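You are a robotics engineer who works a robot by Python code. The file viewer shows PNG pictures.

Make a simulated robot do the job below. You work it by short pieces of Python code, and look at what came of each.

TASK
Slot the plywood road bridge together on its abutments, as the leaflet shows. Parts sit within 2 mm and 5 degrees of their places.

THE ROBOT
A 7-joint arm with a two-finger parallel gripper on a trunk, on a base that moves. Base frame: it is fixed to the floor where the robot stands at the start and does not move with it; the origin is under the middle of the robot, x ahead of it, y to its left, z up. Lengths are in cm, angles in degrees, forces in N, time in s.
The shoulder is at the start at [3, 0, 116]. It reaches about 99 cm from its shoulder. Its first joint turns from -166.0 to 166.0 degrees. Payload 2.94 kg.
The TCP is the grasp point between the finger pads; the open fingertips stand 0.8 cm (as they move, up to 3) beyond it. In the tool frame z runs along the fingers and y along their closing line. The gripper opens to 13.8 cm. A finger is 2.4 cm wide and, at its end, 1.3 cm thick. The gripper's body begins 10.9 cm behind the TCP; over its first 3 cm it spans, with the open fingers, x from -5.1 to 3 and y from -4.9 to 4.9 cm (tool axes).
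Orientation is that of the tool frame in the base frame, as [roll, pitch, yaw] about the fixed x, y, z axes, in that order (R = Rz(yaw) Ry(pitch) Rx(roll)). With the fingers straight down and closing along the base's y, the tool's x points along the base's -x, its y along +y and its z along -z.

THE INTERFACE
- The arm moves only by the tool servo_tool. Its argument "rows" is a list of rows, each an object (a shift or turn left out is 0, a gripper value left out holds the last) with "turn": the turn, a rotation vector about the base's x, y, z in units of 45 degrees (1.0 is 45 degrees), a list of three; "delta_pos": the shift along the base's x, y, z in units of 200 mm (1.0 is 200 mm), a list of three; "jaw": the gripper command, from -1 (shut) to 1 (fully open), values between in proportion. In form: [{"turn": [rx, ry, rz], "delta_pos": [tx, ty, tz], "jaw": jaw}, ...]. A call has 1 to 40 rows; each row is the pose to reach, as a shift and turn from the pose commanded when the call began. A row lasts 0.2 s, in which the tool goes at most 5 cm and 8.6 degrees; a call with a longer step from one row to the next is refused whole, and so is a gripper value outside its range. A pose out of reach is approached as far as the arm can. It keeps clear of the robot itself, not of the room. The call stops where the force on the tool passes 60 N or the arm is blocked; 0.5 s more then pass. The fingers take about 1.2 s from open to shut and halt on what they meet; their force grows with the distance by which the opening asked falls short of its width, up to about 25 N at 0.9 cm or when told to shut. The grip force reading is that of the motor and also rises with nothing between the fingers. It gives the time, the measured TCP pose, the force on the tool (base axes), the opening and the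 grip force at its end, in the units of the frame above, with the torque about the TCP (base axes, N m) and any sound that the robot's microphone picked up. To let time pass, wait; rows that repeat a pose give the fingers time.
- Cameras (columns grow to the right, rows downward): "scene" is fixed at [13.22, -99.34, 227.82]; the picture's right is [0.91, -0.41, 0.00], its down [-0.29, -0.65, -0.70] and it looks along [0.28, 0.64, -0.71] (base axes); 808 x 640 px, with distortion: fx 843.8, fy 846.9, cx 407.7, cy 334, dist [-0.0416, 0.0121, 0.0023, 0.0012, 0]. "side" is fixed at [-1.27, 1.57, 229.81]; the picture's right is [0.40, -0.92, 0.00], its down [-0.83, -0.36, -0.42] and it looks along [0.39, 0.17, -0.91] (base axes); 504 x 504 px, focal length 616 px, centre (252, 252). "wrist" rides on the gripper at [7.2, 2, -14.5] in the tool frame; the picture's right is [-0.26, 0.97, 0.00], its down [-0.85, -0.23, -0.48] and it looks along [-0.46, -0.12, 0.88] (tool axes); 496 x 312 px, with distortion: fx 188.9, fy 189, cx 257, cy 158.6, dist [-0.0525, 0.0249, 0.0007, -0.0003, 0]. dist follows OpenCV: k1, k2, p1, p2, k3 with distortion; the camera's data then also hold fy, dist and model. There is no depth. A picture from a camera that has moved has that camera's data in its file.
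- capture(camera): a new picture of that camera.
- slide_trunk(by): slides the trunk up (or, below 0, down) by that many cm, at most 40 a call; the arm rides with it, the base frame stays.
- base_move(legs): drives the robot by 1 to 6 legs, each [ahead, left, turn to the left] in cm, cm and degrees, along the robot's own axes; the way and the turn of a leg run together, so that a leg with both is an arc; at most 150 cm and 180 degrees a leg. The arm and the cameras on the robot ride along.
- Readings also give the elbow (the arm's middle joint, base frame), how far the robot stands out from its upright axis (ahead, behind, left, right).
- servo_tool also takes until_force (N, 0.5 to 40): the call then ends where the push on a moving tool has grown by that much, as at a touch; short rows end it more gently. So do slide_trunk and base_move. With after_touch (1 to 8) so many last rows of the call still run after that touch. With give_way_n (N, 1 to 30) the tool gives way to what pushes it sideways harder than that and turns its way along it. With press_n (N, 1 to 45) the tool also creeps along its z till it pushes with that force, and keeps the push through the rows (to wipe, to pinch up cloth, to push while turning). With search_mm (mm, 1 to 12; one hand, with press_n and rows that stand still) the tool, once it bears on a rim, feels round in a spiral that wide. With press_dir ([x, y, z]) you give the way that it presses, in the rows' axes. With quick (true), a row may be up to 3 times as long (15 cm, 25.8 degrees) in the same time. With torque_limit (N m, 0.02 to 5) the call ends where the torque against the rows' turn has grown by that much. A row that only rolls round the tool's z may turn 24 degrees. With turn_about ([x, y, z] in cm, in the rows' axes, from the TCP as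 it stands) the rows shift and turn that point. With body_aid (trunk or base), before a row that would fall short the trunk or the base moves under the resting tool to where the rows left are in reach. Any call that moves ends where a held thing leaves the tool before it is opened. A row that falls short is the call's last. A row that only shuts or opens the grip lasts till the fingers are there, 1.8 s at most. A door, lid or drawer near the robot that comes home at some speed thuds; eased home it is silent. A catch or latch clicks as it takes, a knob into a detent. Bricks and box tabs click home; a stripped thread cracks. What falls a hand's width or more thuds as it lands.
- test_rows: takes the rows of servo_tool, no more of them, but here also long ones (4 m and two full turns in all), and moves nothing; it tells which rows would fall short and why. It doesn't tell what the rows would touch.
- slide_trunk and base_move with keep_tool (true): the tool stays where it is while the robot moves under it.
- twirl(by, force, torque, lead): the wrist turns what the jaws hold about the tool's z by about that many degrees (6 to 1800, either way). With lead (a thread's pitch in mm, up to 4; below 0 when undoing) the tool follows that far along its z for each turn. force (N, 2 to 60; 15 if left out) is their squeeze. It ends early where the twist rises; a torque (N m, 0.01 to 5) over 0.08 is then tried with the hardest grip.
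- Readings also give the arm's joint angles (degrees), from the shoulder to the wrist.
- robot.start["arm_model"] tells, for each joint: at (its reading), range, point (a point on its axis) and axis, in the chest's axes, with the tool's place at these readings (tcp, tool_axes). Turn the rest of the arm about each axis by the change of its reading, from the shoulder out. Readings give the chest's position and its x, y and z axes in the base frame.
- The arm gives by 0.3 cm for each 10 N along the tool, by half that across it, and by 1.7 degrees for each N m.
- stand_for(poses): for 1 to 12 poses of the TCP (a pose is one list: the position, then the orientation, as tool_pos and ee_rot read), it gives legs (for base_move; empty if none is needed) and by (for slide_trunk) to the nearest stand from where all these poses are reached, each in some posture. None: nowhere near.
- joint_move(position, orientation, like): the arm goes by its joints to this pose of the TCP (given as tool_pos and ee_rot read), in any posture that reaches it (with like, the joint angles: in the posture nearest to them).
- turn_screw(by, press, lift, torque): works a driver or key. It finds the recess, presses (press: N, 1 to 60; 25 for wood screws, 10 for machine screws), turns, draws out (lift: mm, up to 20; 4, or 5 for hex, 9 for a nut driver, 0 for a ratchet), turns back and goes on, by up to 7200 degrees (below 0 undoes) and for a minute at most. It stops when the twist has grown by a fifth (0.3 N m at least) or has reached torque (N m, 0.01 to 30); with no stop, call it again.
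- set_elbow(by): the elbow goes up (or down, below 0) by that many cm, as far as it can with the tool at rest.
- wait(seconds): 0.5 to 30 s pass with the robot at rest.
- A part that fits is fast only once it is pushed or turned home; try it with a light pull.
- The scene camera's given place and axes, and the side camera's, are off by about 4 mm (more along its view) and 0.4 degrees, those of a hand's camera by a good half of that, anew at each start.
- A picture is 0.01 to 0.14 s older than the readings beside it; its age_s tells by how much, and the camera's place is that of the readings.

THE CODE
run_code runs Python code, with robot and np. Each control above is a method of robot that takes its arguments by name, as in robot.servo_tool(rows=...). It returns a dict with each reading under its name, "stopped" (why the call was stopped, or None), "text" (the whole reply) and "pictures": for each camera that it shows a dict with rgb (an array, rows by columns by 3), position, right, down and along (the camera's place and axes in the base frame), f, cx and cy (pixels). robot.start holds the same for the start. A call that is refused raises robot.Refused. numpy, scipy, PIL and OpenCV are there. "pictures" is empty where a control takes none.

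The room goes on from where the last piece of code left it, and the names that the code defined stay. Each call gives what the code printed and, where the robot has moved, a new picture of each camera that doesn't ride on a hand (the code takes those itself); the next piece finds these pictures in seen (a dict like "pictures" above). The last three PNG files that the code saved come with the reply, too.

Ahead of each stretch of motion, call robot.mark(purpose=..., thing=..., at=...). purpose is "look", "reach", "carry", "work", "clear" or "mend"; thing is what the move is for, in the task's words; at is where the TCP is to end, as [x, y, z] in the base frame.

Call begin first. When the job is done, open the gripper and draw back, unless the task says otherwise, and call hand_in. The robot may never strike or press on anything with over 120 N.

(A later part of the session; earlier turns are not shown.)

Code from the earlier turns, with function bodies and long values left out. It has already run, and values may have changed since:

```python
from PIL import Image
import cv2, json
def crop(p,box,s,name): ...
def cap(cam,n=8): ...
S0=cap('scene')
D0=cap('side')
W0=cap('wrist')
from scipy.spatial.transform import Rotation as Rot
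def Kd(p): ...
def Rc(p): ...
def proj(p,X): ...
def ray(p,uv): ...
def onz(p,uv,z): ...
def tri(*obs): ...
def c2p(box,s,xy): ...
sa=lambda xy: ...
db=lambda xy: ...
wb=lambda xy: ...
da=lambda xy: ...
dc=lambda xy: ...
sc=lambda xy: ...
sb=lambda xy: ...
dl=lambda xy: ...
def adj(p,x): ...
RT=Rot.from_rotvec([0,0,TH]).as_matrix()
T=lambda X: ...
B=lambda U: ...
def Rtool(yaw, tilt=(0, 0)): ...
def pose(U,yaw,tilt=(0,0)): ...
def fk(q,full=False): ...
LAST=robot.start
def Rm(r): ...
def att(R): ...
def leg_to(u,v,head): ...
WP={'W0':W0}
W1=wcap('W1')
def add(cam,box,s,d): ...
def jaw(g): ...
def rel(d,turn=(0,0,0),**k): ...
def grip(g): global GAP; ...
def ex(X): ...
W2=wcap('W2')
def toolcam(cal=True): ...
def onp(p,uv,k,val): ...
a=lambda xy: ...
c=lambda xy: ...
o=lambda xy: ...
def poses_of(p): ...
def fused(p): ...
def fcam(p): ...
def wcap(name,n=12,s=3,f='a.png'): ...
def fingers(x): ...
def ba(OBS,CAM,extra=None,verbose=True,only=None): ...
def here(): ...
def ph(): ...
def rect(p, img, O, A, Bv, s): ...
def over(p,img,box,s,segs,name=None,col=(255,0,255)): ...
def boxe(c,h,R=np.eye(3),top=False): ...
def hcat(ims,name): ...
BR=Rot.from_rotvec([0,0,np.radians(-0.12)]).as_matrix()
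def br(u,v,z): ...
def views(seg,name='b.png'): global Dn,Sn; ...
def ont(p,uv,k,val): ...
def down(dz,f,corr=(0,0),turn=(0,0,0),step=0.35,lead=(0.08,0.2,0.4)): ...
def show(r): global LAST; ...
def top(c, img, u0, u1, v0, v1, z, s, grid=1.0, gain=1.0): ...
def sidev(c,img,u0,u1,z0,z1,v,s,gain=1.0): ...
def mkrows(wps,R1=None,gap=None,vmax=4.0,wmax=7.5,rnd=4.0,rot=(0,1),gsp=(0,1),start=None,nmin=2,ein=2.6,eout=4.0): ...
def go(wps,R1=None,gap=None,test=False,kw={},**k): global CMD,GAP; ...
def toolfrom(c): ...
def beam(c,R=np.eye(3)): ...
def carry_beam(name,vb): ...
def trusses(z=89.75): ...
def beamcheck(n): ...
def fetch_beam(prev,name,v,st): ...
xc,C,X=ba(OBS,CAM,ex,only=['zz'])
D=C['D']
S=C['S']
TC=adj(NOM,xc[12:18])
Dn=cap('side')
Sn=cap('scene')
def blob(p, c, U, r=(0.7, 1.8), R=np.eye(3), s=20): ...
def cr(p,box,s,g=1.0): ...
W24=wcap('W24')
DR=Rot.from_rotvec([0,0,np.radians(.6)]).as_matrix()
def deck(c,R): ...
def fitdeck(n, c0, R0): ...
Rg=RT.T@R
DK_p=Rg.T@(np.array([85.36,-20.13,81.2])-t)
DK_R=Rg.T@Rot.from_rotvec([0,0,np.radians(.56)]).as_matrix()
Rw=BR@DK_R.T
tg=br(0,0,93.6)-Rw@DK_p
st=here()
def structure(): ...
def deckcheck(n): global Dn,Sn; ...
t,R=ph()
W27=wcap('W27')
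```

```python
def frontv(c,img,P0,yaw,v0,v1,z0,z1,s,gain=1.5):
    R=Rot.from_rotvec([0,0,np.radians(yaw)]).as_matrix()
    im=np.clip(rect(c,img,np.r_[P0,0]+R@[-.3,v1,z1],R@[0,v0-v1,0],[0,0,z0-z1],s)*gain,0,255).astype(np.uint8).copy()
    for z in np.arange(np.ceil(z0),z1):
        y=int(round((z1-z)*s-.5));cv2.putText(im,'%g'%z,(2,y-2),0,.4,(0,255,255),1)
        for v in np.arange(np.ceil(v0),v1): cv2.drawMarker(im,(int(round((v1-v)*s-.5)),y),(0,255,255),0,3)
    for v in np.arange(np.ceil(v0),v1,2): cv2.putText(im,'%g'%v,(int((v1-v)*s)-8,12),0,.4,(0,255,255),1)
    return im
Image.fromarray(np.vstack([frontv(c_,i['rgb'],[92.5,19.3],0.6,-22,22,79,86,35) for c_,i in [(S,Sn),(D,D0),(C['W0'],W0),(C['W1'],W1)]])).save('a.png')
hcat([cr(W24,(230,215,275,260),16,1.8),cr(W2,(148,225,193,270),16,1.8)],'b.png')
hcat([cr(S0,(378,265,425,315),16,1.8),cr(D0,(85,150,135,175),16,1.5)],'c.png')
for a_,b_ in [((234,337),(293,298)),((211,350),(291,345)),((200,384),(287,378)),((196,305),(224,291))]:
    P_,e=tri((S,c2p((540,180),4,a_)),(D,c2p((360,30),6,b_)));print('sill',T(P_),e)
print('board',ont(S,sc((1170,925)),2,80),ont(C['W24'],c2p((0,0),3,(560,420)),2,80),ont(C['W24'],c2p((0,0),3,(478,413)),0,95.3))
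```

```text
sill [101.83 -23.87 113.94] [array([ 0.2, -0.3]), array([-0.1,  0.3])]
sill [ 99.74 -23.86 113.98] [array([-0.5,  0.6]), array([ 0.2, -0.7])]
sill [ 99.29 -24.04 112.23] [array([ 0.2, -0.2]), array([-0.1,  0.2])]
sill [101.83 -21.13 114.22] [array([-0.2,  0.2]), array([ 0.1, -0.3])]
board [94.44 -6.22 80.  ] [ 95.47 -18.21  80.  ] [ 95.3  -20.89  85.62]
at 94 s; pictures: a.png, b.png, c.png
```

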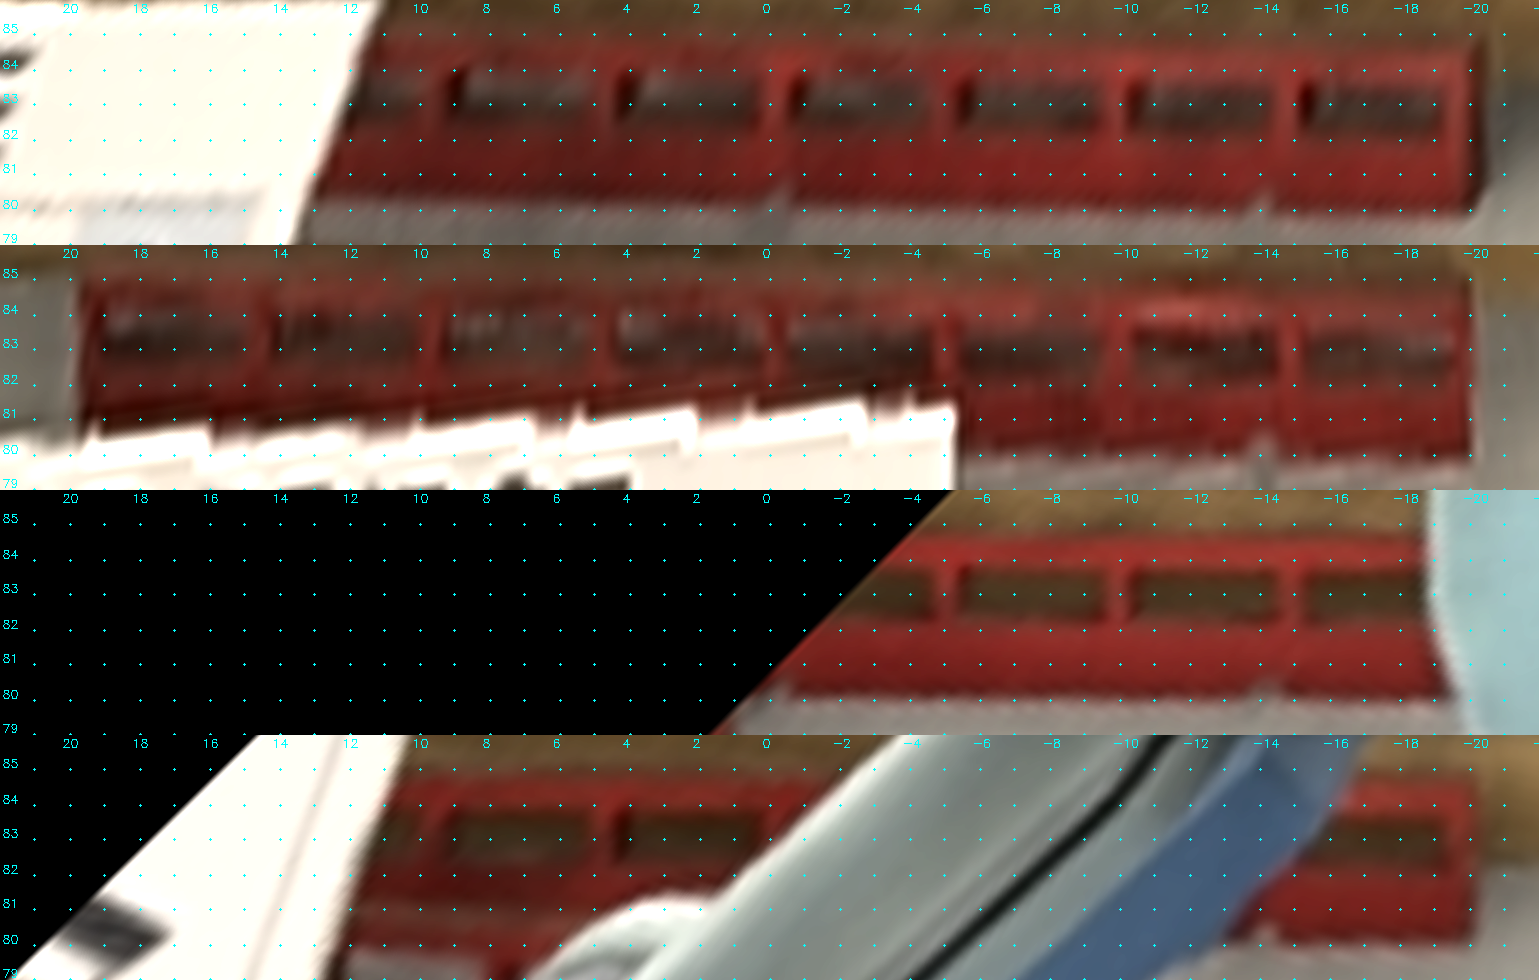

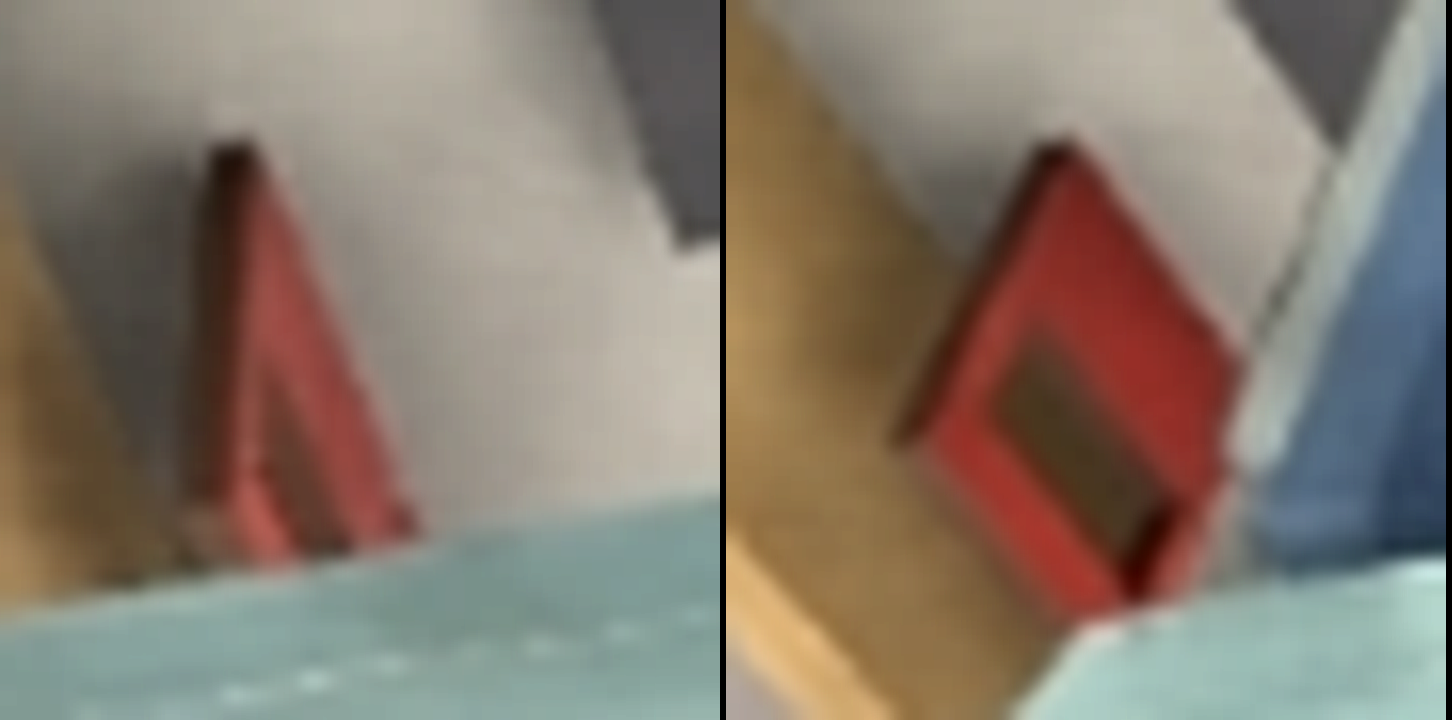

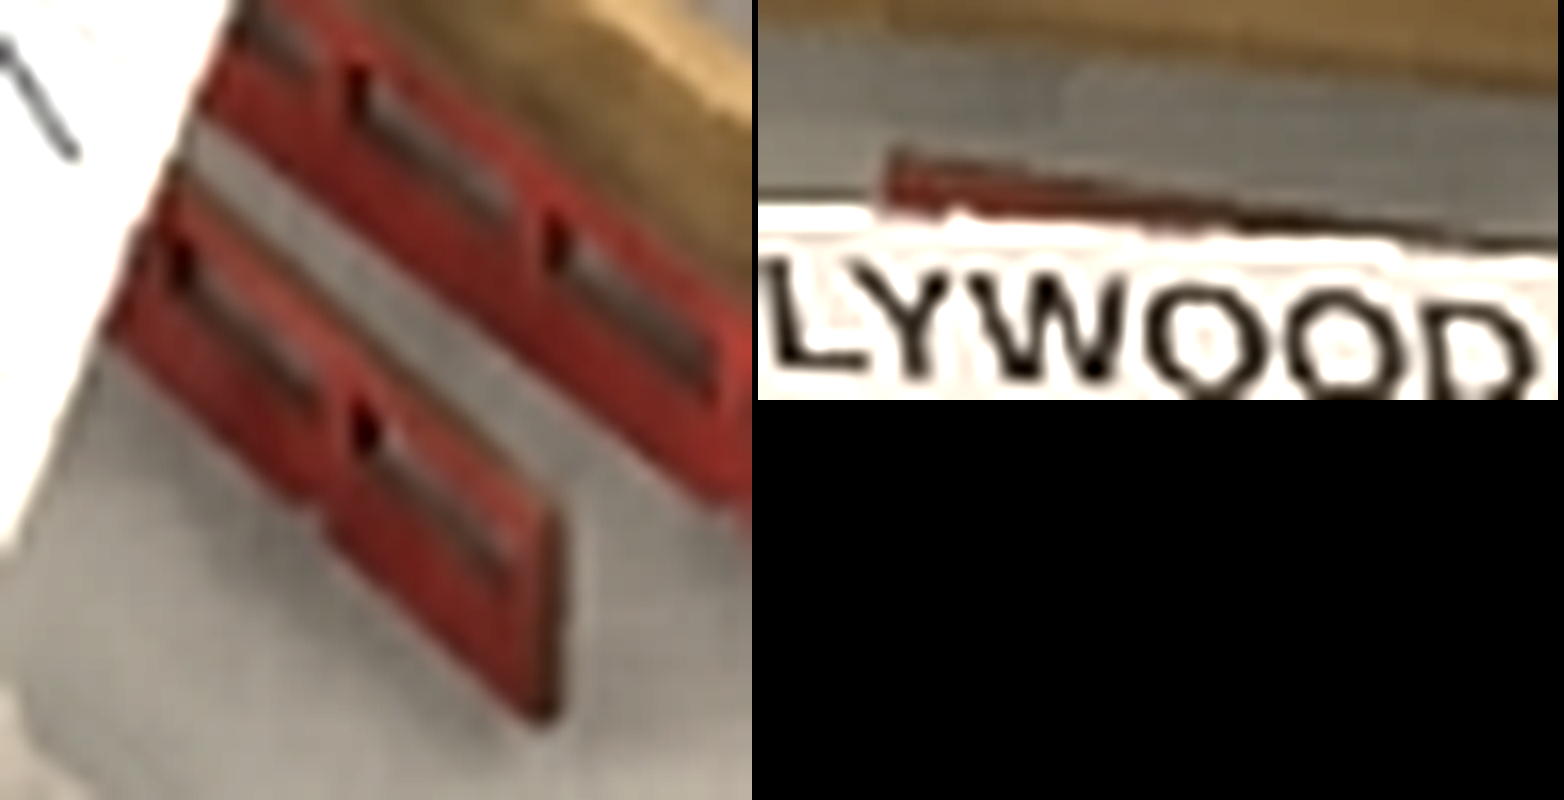

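```python
robot.mark(purpose='clear',thing='deck',at=B([46.47,31.6,99]).tolist())
grip(7.0)
W28=wcap('W28',f=None)
robot.mark(purpose='reach',thing='first railing',at=B([92.3,19.25,85.4]).tolist())
st=here()
go([np.r_[st[0][:2],102],[66,26,114],[84,21,114],[91.3,19.25,100],[92.1,19.25,90.5]],Rtool(90,(0,-10)),1.9,start=st,rnd=6,rot=(.15,.8),gsp=(.15,.6))
W29=wcap('W29')
def rail(c,R=np.eye(3)):
    # c: middle of the top edge
    c=np.array(c,float);o=boxe(c-R@[0,0,2.2],[.3,20,2.2],R)
    for k in range(8):
        v0=-19.2+k*4.9;o.append([c+R@[-.3,a,b] for a,b in [(v0,-.8),(v0+4.1,-.8),(v0+4.1,-2.4),(v0,-2.4),(v0,-.8)]])
    for v in (-14,0,14): o.append([c+R@[-.3,v+a,b] for a,b in [(-.45,-4.4),(-.33,-3.9),(.33,-3.9),(.45,-4.4)]])
    return o
Rz=lambda a:Rot.from_rotvec([0,0,np.radians(a)]).as_matrix()
g=lambda p,k=1.5:np.clip(p['rgb']*k,0,255).astype(np.uint8)
over(C['W29'],g(W29),(170,0,350,250),5,rail([92.65,19.25,84.4])+rail([88.35,37.6,84.4],Rz(-3.3))+[[[95.35,0,z],[95.35,20,z],[95.35,45,z]] for z in (80,86)],'b.png')
Sn=cap('scene');Dn=cap('side');crop(Sn,(170,150,520,440),4,'c.png')
```

```text
t 94.5 U [46.51 31.62 93.25] yaw,tu,tv [90.1  0.3 -0.1] F [0.69 0.52 0.1 ] M [ 0.03 -0.03  0.  ] gap 7.03 0.1 stop None
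   q [-12.3, 23.8, 40.9, 131.1, -28.3, 33.5, -15.3] chest [ 20.05   4.96 116.01] [('mean force', [0.11, 0.52, 0.16])] []
W28
   [46.51 31.62 93.25 90.1   0.3  -0.1 ]
   [46.49 31.53 93.33 90.14  0.17  0.01]
   [46.41 31.64 93.28 90.08  0.28 -0.04]
t 99.4 U [92.   19.2  90.39] yaw,tu,tv [ 89.59  -0.07 -10.  ] F [-0.43 -0.7  -0.7 ] M [0.   0.   0.01] gap 1.86 0.1 stop None
   q [0.9, 64.2, 29.8, 57.0, -34.9, 56.5, -60.7] chest [ 20.04   4.96 116.03] [] []
W29
   [ 92.    19.2   90.39  89.59  -0.07 -10.  ]
   [ 91.96  19.16  90.37  89.69  -0.03 -10.07]
   [91.83 19.23 90.31 89.7  -0.09 -9.97]
at 99 s; pictures: scene, side, a.png, b.png, c.png
```

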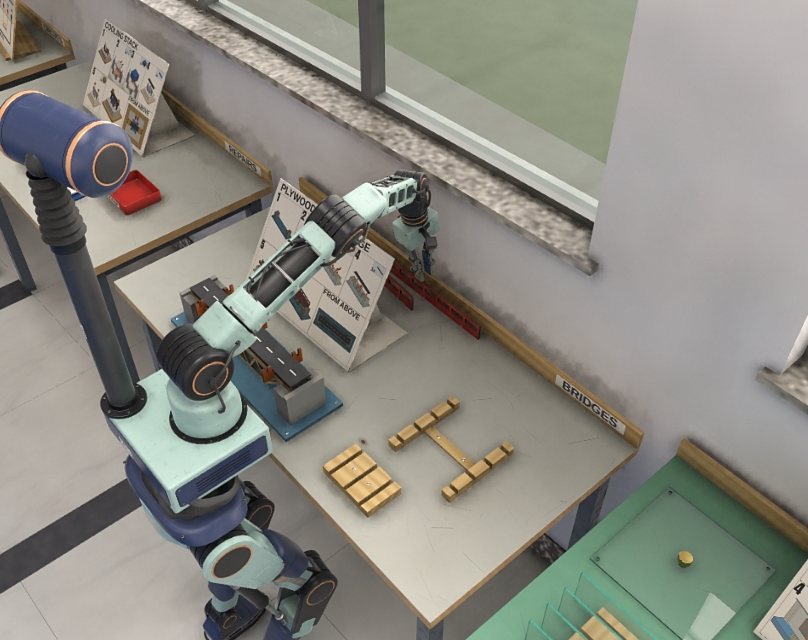

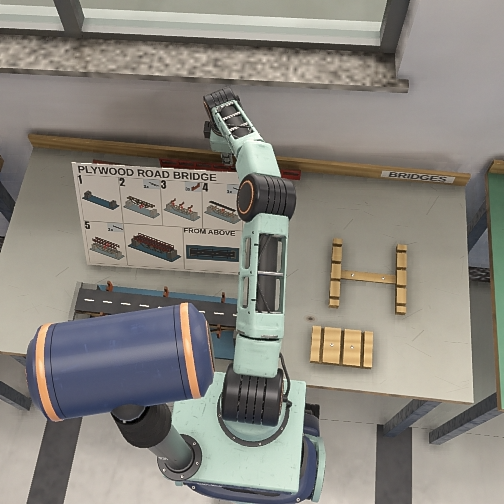

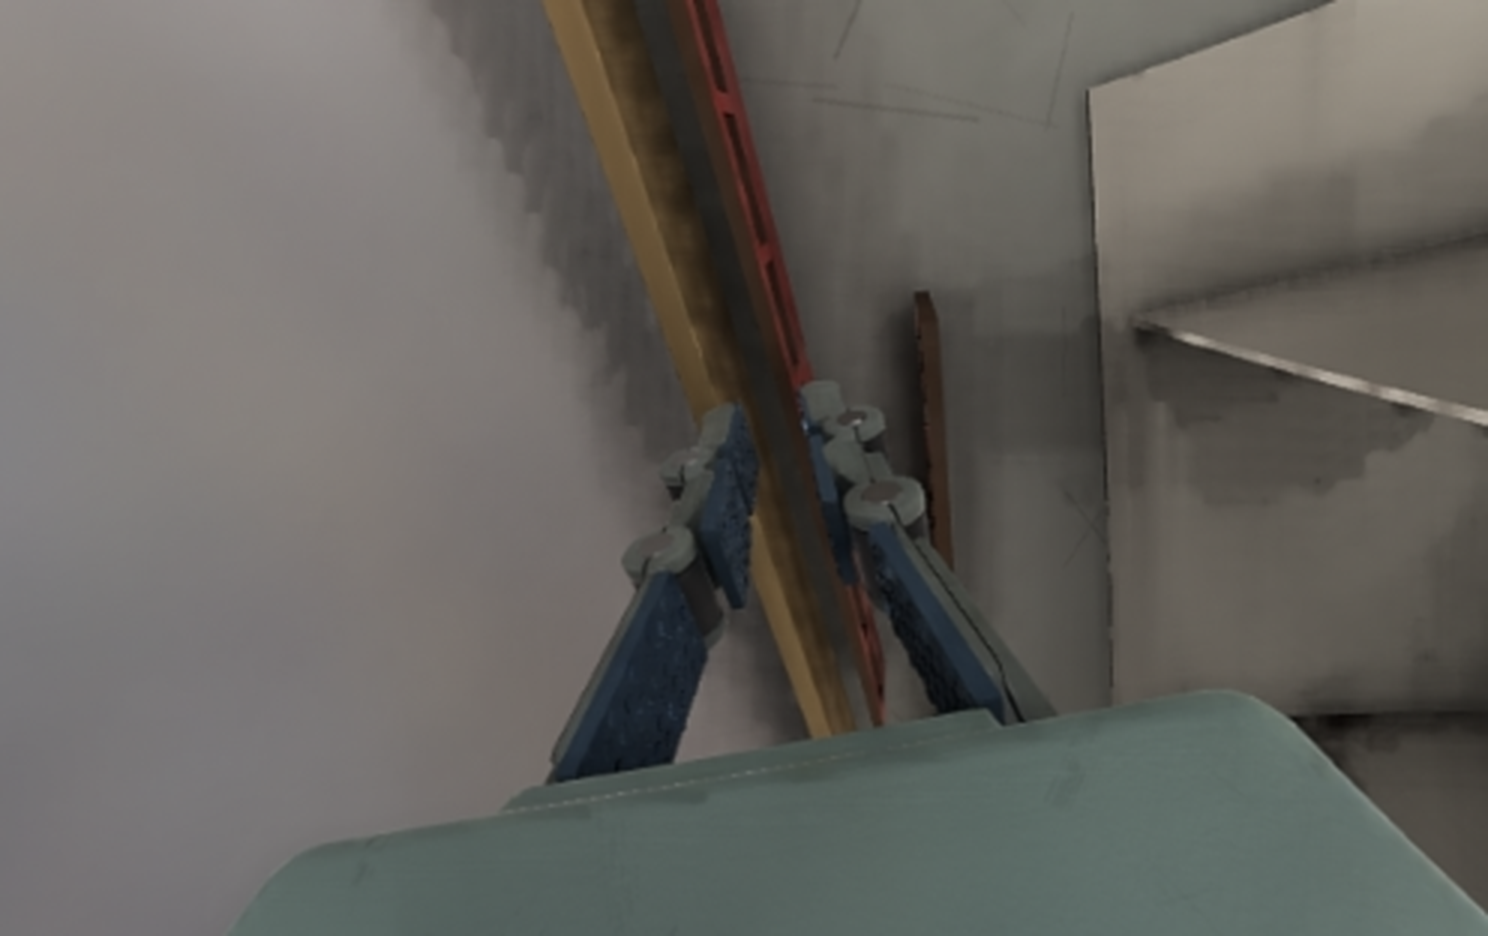

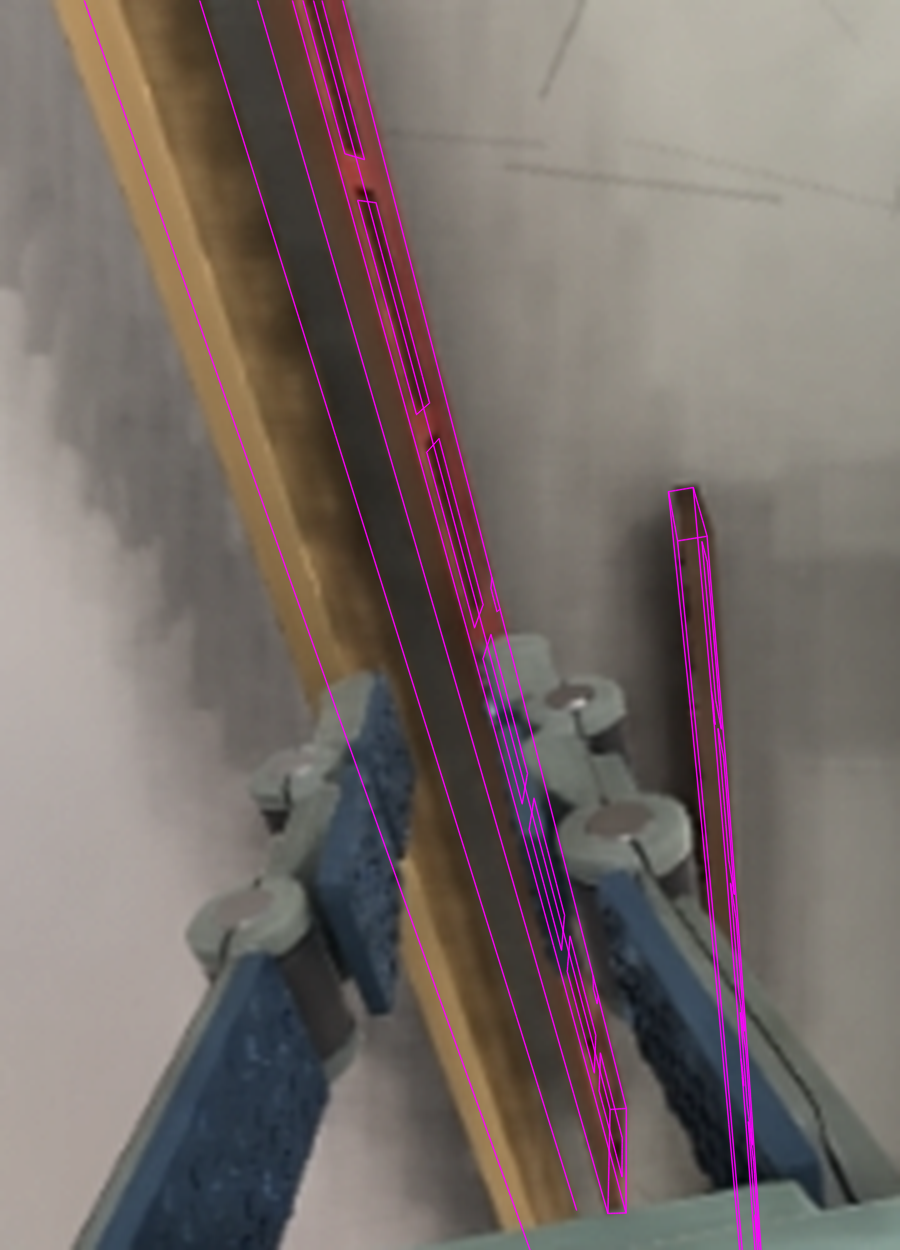

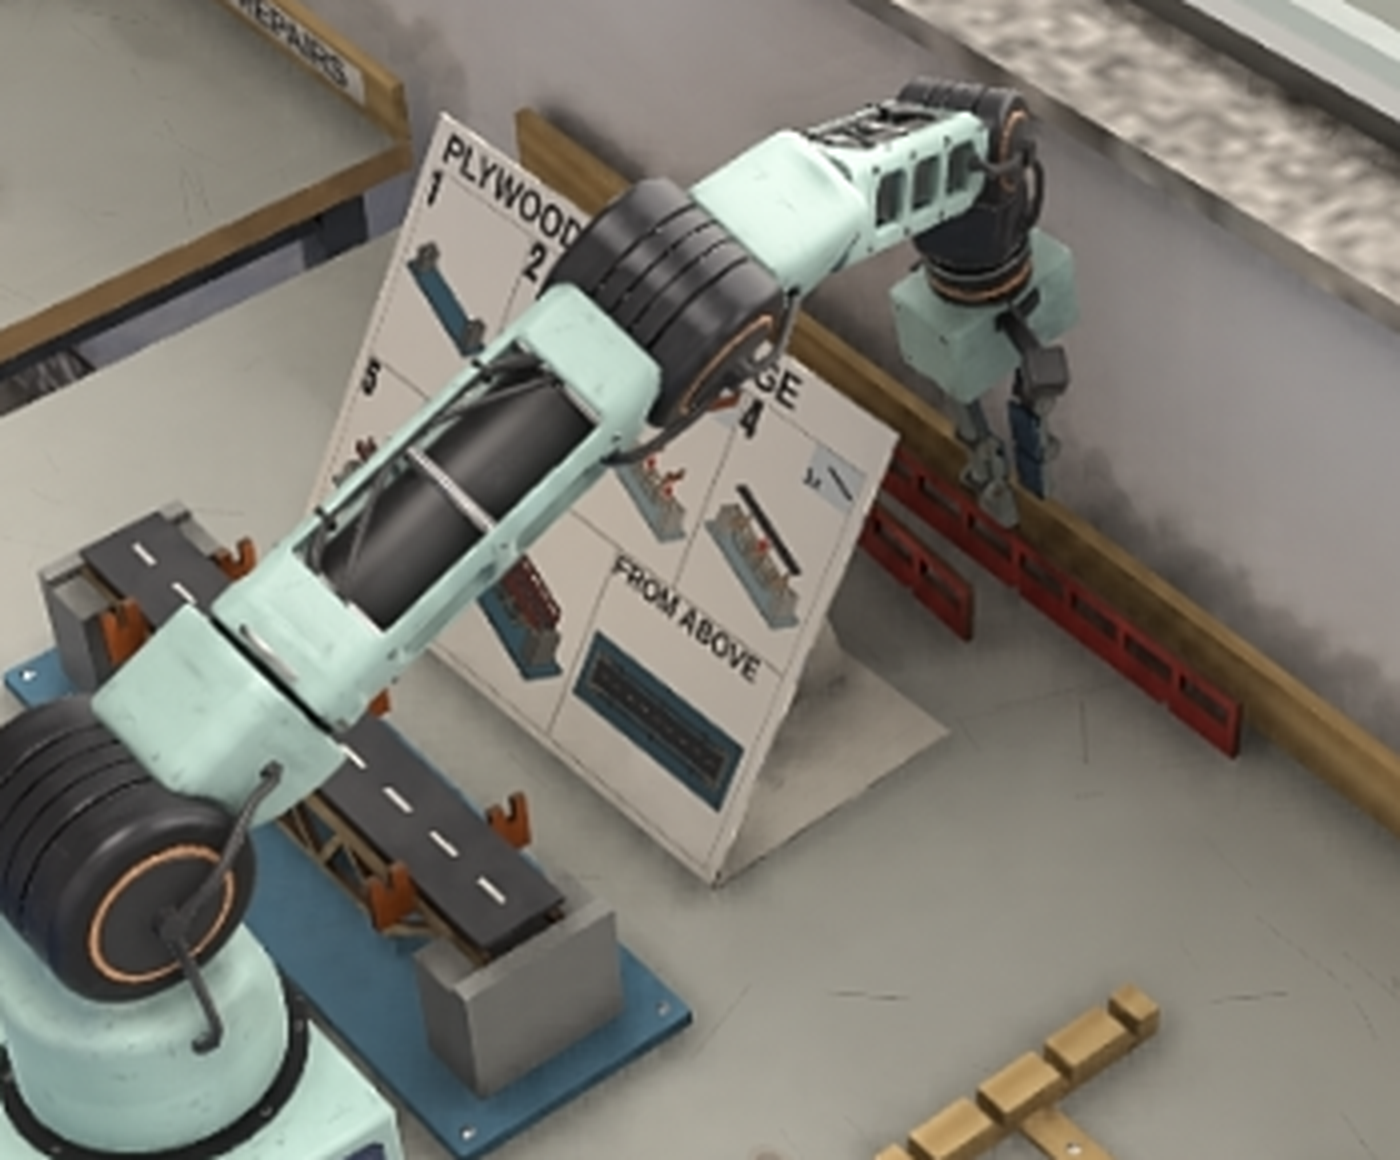

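```python
Image.fromarray(np.vstack([frontv(C['W29'],W29['rgb'],[92.65,19.25],0,-16,4,79,86,75,2),frontv(S,Sn['rgb'],[92.65,19.25],0,-16,4,79,86,75,2)])).save('a.png')
Image.fromarray(top(C['W29'],W29['rgb'],85.5,97.5,6,42,84.4,42,gain=2)).save('b.png')
for z in (84.8,85,85.5): print(z,ont(C['W29'],c2p((170,0),5,(208,270)),2,z),ont(S,sc((750,465)),2,z),ont(C['W25'],c2p((0,0),3,(345,420)),2,z))
print('knuckle',onp(TC,c2p((0,0),3,(853,419)),0,1.4),onp(TC,c2p((0,0),3,(885,419)),0,1.4))
Image.fromarray(np.vstack([top(c_,i['rgb'],40.5,52.5,6,52,91.1,33,gain=1.3) for c_,i in [(D,Dn),(S,Sn)]])).save('c.png')
```

```text
84.8 [95.3  10.24 84.8 ] [94.64 10.87 84.8 ] [ 95.58 -22.63  84.8 ]
85 [95.22 10.26 85.  ] [94.49 10.72 85.  ] [ 95.4  -22.66  85.  ]
85.5 [95.02 10.3  85.5 ] [94.1  10.33 85.5 ] [ 94.94 -22.76  85.5 ]
knuckle [ 1.4   2.36 -1.06] [ 1.4   3.11 -1.53]
at 99 s; pictures: a.png, b.png, c.png
```

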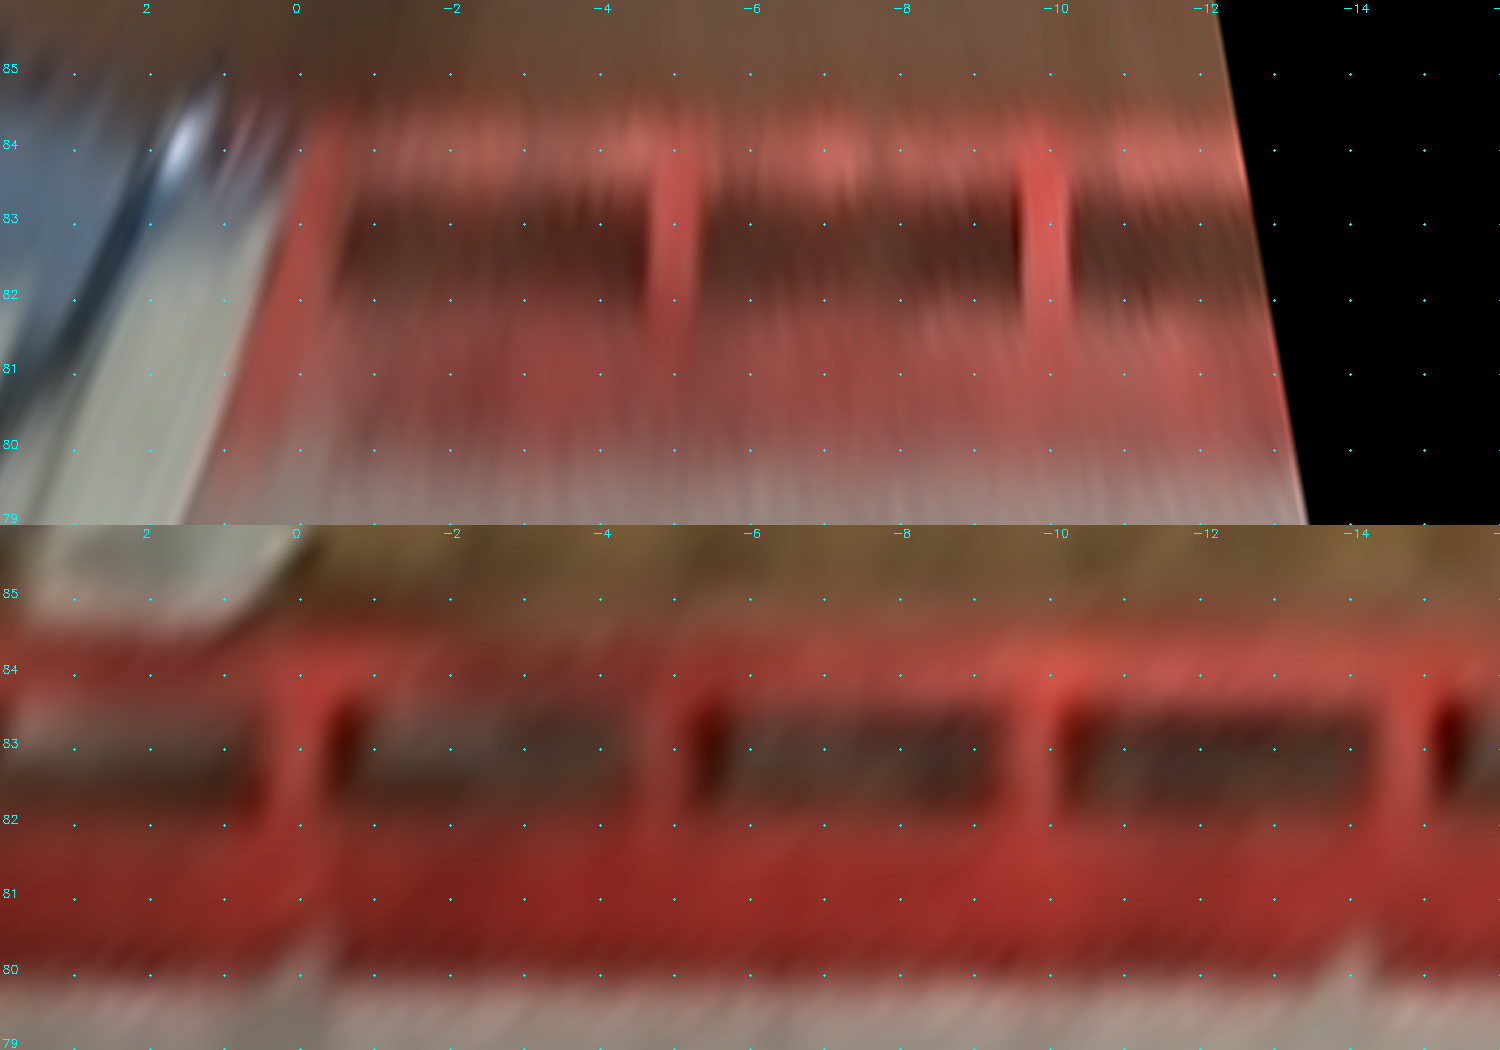

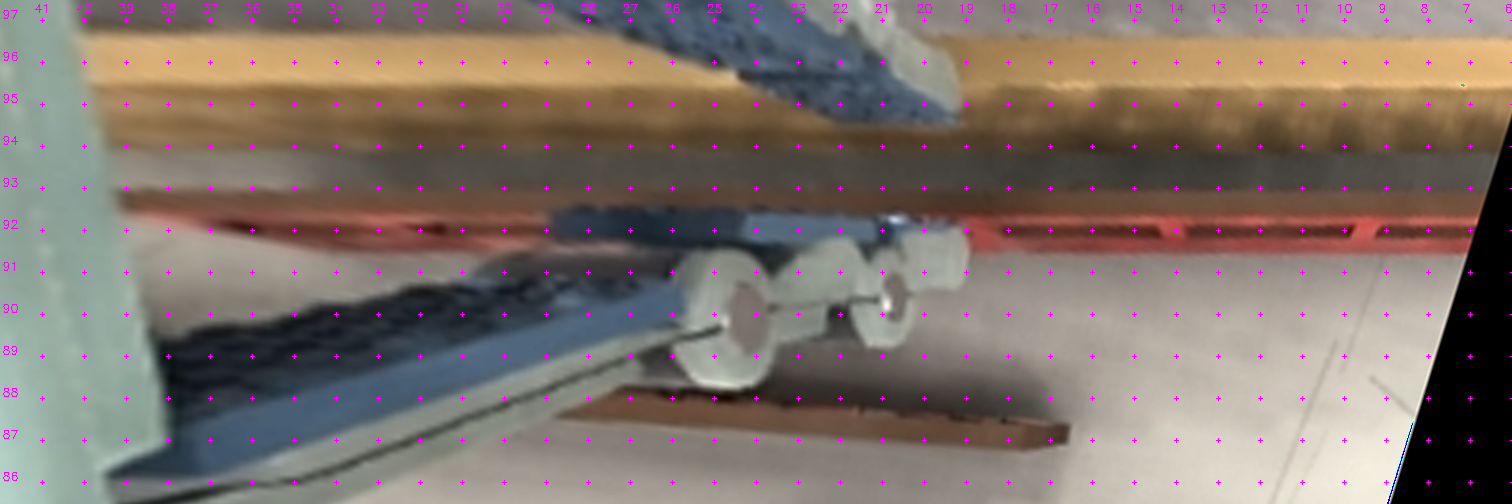

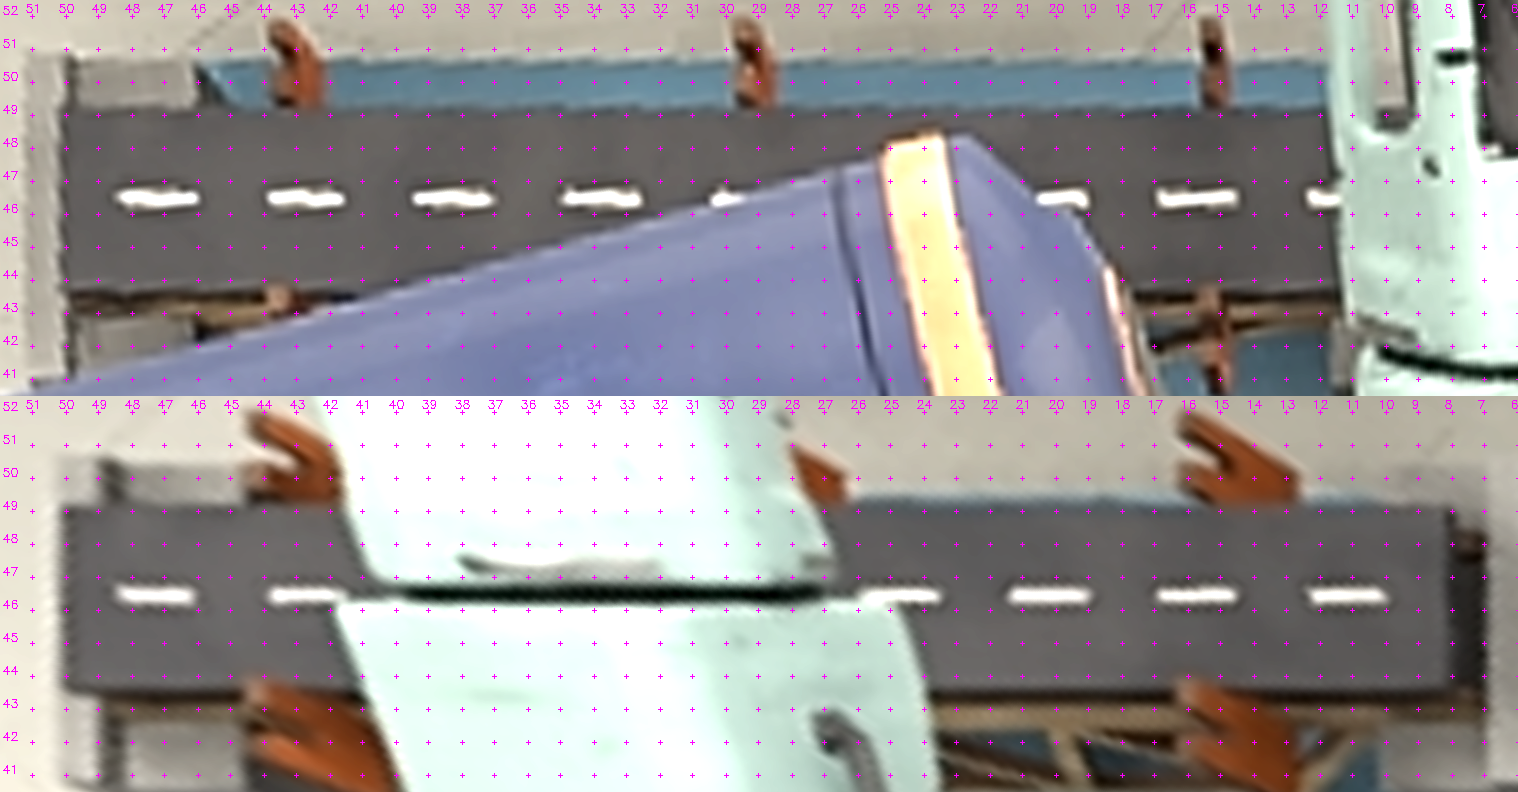

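```python
down(5.1,4,(0.2,-0.02),(0,0,0.25),step=0.5,lead=())
t,R=ph();W30=wcap('W30',f=None)
assert LAST['stopped'] is None and 92.0<t[0]<92.45
grip(0);G=ph()
W31=wcap('W31',f=None)
t,R=toolfrom(C['W31']);Rg=RT.T@R;R90=RT.T@Rtool(90)
RL_p=np.array([0,0,(t[2]-84.38)/np.cos(np.radians(10))]);RL_R=R90.T
hcat([over(C['W30'],g(W30,1.8),(190,0,320,250),4,[]),over(C['W31'],g(W31,1.8),(190,0,320,250),4,[]),over(C['W31'],g(W31,1.8),(190,0,320,250),4,rail(t+Rg@RL_p,Rg@RL_R))],'a.png')
Sn=cap('scene');hcat([over(S,g(Sn),(370,225,500,350),6,s_) for s_ in ([],rail(t+Rg@RL_p,Rg@RL_R))],'b.png')
```

```text
t 102.0 U [92.19 19.02 85.34] yaw,tu,tv [ 90.2    0.04 -10.  ] F [ 0.2  -0.38 -1.  ] M [ 0.02  0.02 -0.05] gap 1.86 0.0 stop None
   q [0.2, 68.9, 28.4, 55.7, -35.8, 52.7, -60.8] chest [ 20.05   4.96 116.03] [] []
here [92.13 19.13 85.39] [ 90.17   0.02 -10.02]
W30
   [ 92.19  19.02  85.34  90.2    0.04 -10.  ]
   [92.08 19.2  85.45 90.21 -0.04 -9.98]
   [ 92.13  19.18  85.37  90.09   0.06 -10.07]
t 102.7 U [92.2  19.01 85.34] yaw,tu,tv [ 90.2    0.04 -10.  ] F [-0.46  0.88  0.4 ] M [-0.03 -0.    0.04] gap 0.59 24.3 stop None
   q [0.2, 68.9, 28.4, 55.7, -35.8, 52.7, -60.8] chest [ 20.05   4.96 116.03] [('mean force', [0.11, 0.29, 0.2])] []
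here [92.14 19.13 85.39] [ 90.17   0.02 -10.02]
W31
   [ 92.2   19.01  85.34  90.2    0.04 -10.  ]
   [92.09 19.2  85.45 90.21 -0.05 -9.99]
   [ 92.13  19.18  85.38  90.09   0.06 -10.08]
at 103 s; pictures: scene, side, a.png, b.png
```

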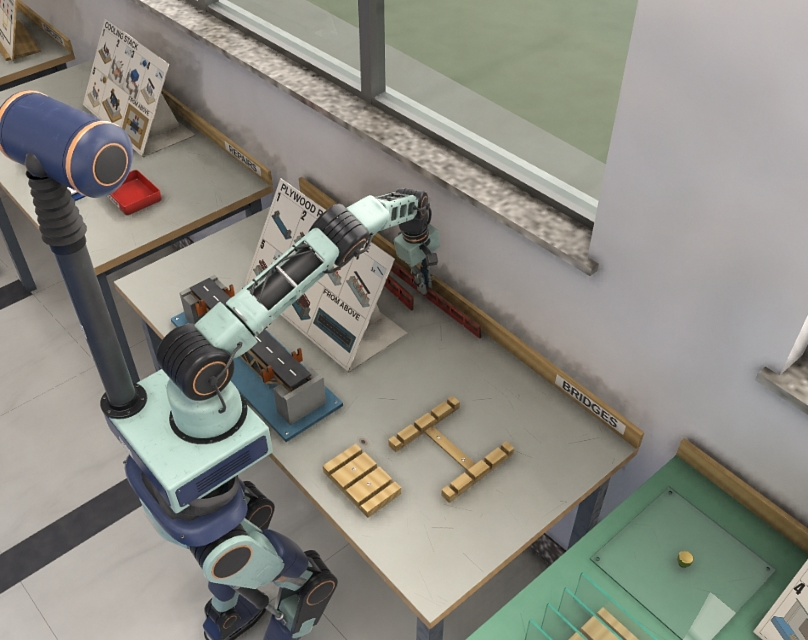

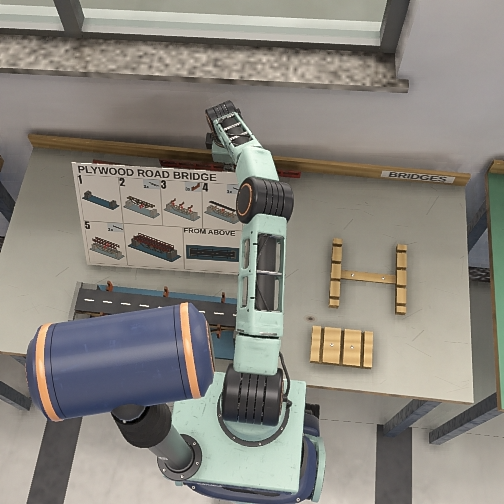

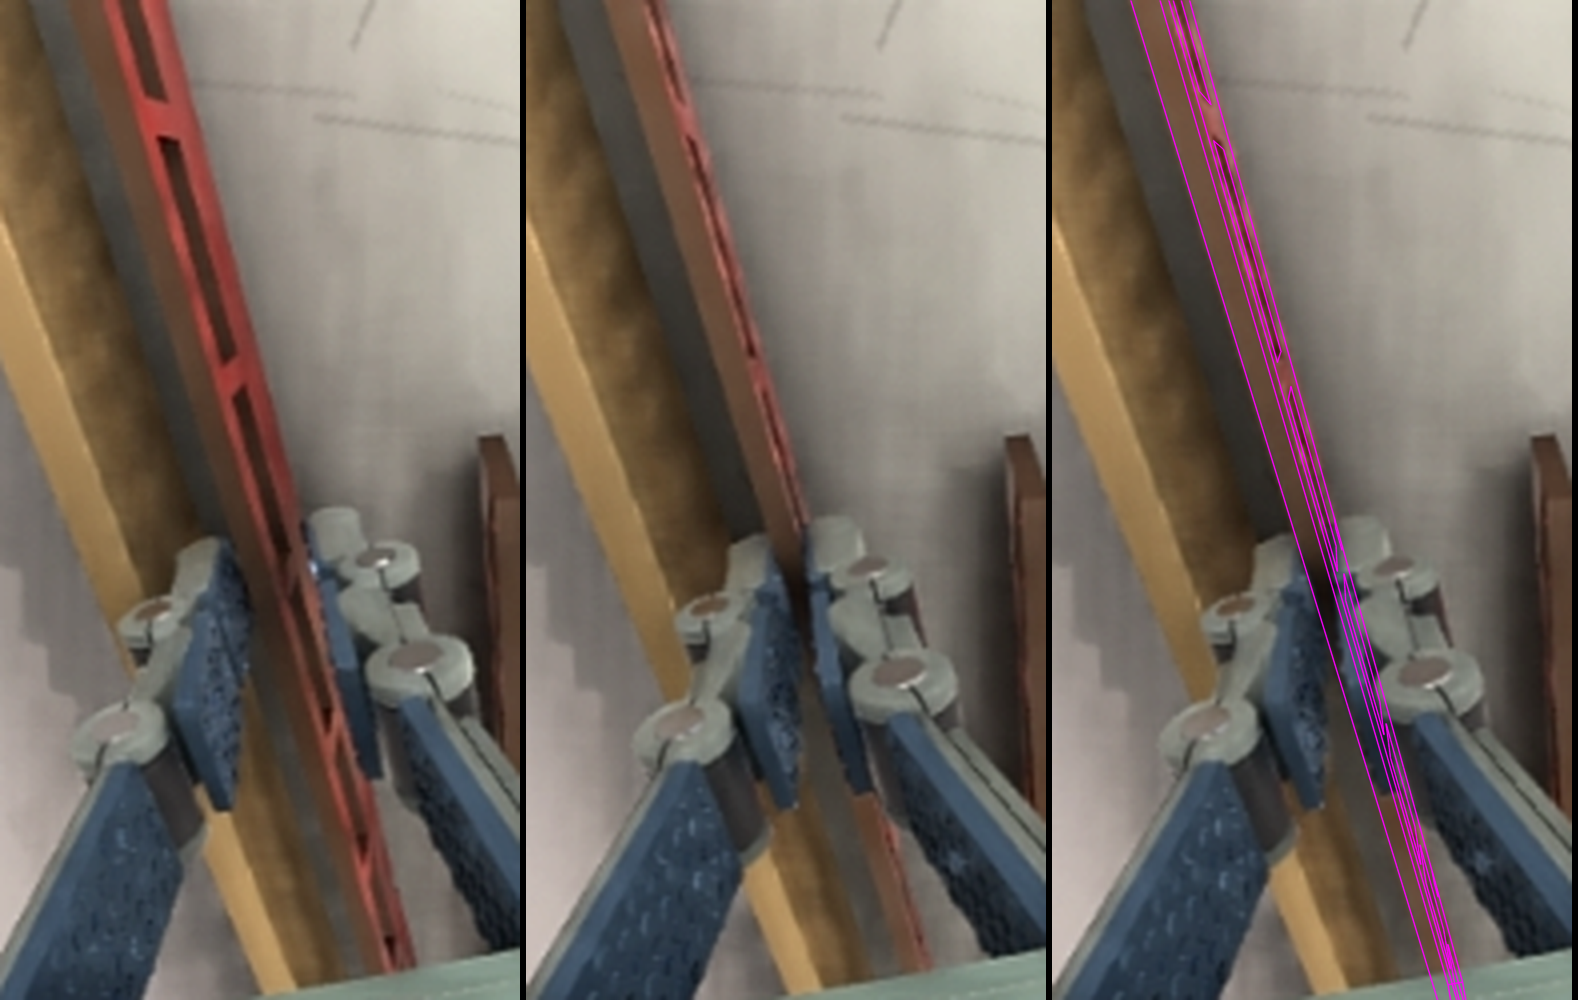

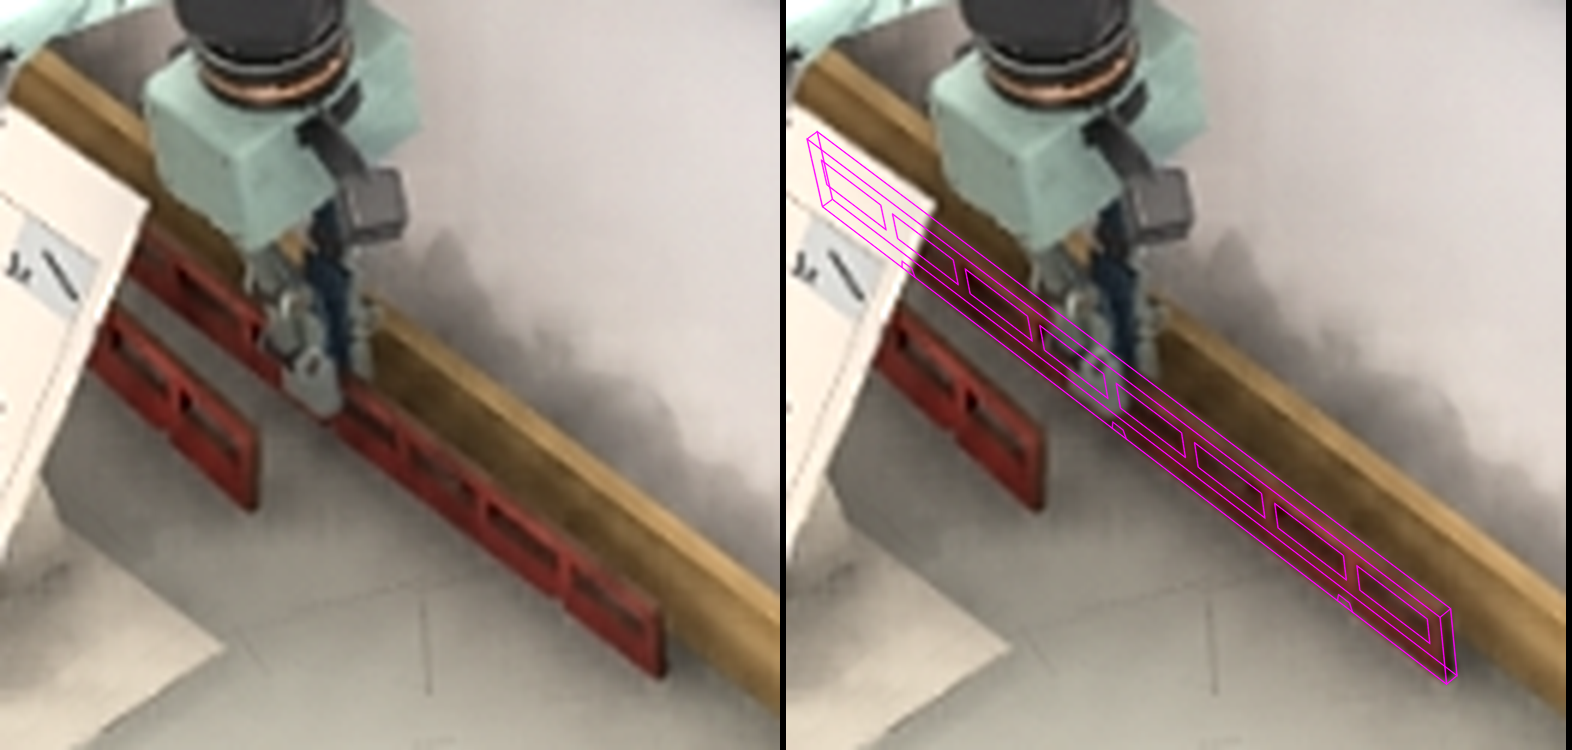

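```python
def posts(n,c0,R0,ks=(-2,-1),z=(-2.1,-1.2)):
    # offsets of the railing's posts along it, from the red profile of its near face
    out=[]
    for k in ks:
        im=rect(C[n],WP[n]['rgb'],np.array(c0)+R0@[-.3,4.925*k-1,z[1]],R0@[0,2,0],R0@[0,0,z[0]-z[1]],50).astype(float)
        pr=(im[...,0]).mean(0);w=np.clip(pr-(pr.max()+np.percentile(pr,25))/2,0,None)>0
        out.append(((np.arange(len(pr))+.5)/50-1)[w].mean())
    return np.array(out)
t,R=toolfrom(C['W30']);o30=posts('W30',[92.67,t[1],84.4],np.eye(3),(-2,-1,0));t29,_=toolfrom(C['W29']);print(o30,posts('W29',[92.67,t29[1],84.4],np.eye(3)))
RL_p=np.array([-np.clip(np.median(o30),-.15,.15),0,1.02])
BC=np.array([46.40,29.23,0])
Rw=BR@RL_R.T;tg=br(-4.1,0,97.5)-Rw@RL_p;print(tg)
robot.mark(purpose='carry',thing='first railing',at=B(tg-[0,0,3]).tolist())
st=(np.array([92.2,19.17,85.39]),Rtool(90.15,(0,-10)))
go([[91.5,19.2,100],[84,21,116],[66,26,116],np.r_[tg[:2],104],tg],RT@Rw,start=st,rnd=6,vmax=3.6,rot=(.35,.85))
W32=wcap('W32')
def beam(c,R=np.eye(3)):
    o=[(-5.2,-2.4),(-5.2,1.4),(-4.52,1.4),(-4.43,0),(-3.77,0),(-3.68,1.4),(-2.9,1.4),(-2.8,0)];o=o+[(-a,b) for a,b in o[::-1]]+[o[0]]
    return [[np.array(c)+R@np.array([a,s,b]) for a,b in o] for s in (-.3,.3)]
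def railcheck(n):
    global Sn,Dn
    t,R=toolfrom(C[n]);Rg=RT.T@R;c0=t+Rg@RL_p;R0=Rg@RL_R;print('rail by hand',c0,Rot.from_matrix(R0).as_rotvec(degrees=True),'posts',posts(n,c0,R0))
    hcat([over(C[n],g(WP[n],1.2),(190,0,340,250),5,s_) for s_ in ([],boxe(c0-R0@[0,0,2.2],[.3,20,2.2],R0)+sum([beam(br(0,v,90.6),BR) for v in (0,14)],[])+deck(br(0,0,91.1),BR))],'b.png')
    Sn=cap('scene');Dn=cap('side')
    hcat([over(S,g(Sn,1.2),(225,305,335,415),7,s_) for s_ in ([],rail(c0,R0)+beam(br(0,-14,90.6),BR))],'c.png')
railcheck('W32')
```

```text
[-0.04  0.1   0.26] [-0.03  0.02]
[42.3  29.14 98.52]
t 108.8 U [42.3  29.17 98.44] yaw,tu,tv [89.8  0.   0.2] F [ 0.12  0.38 -0.8 ] M [-0.01  0.01  0.  ] gap 0.59 24.2 stop None
   q [13.8, 16.4, 71.2, 137.0, -24.2, 40.4, -14.3] chest [ 20.07   4.97 116.01] [] []
W32
   [42.3  29.17 98.44 89.8   0.    0.2 ]
   [42.26 29.2  98.56 89.89 -0.07  0.09]
   [42.15 29.23 98.31 89.88 -0.13  0.2 ]
rail by hand [42.28 29.28 97.48] [-0.04  0.14 -0.16] posts [-0.12 -0.02]
at 109 s; pictures: scene, side, a.png, b.png, c.png
```

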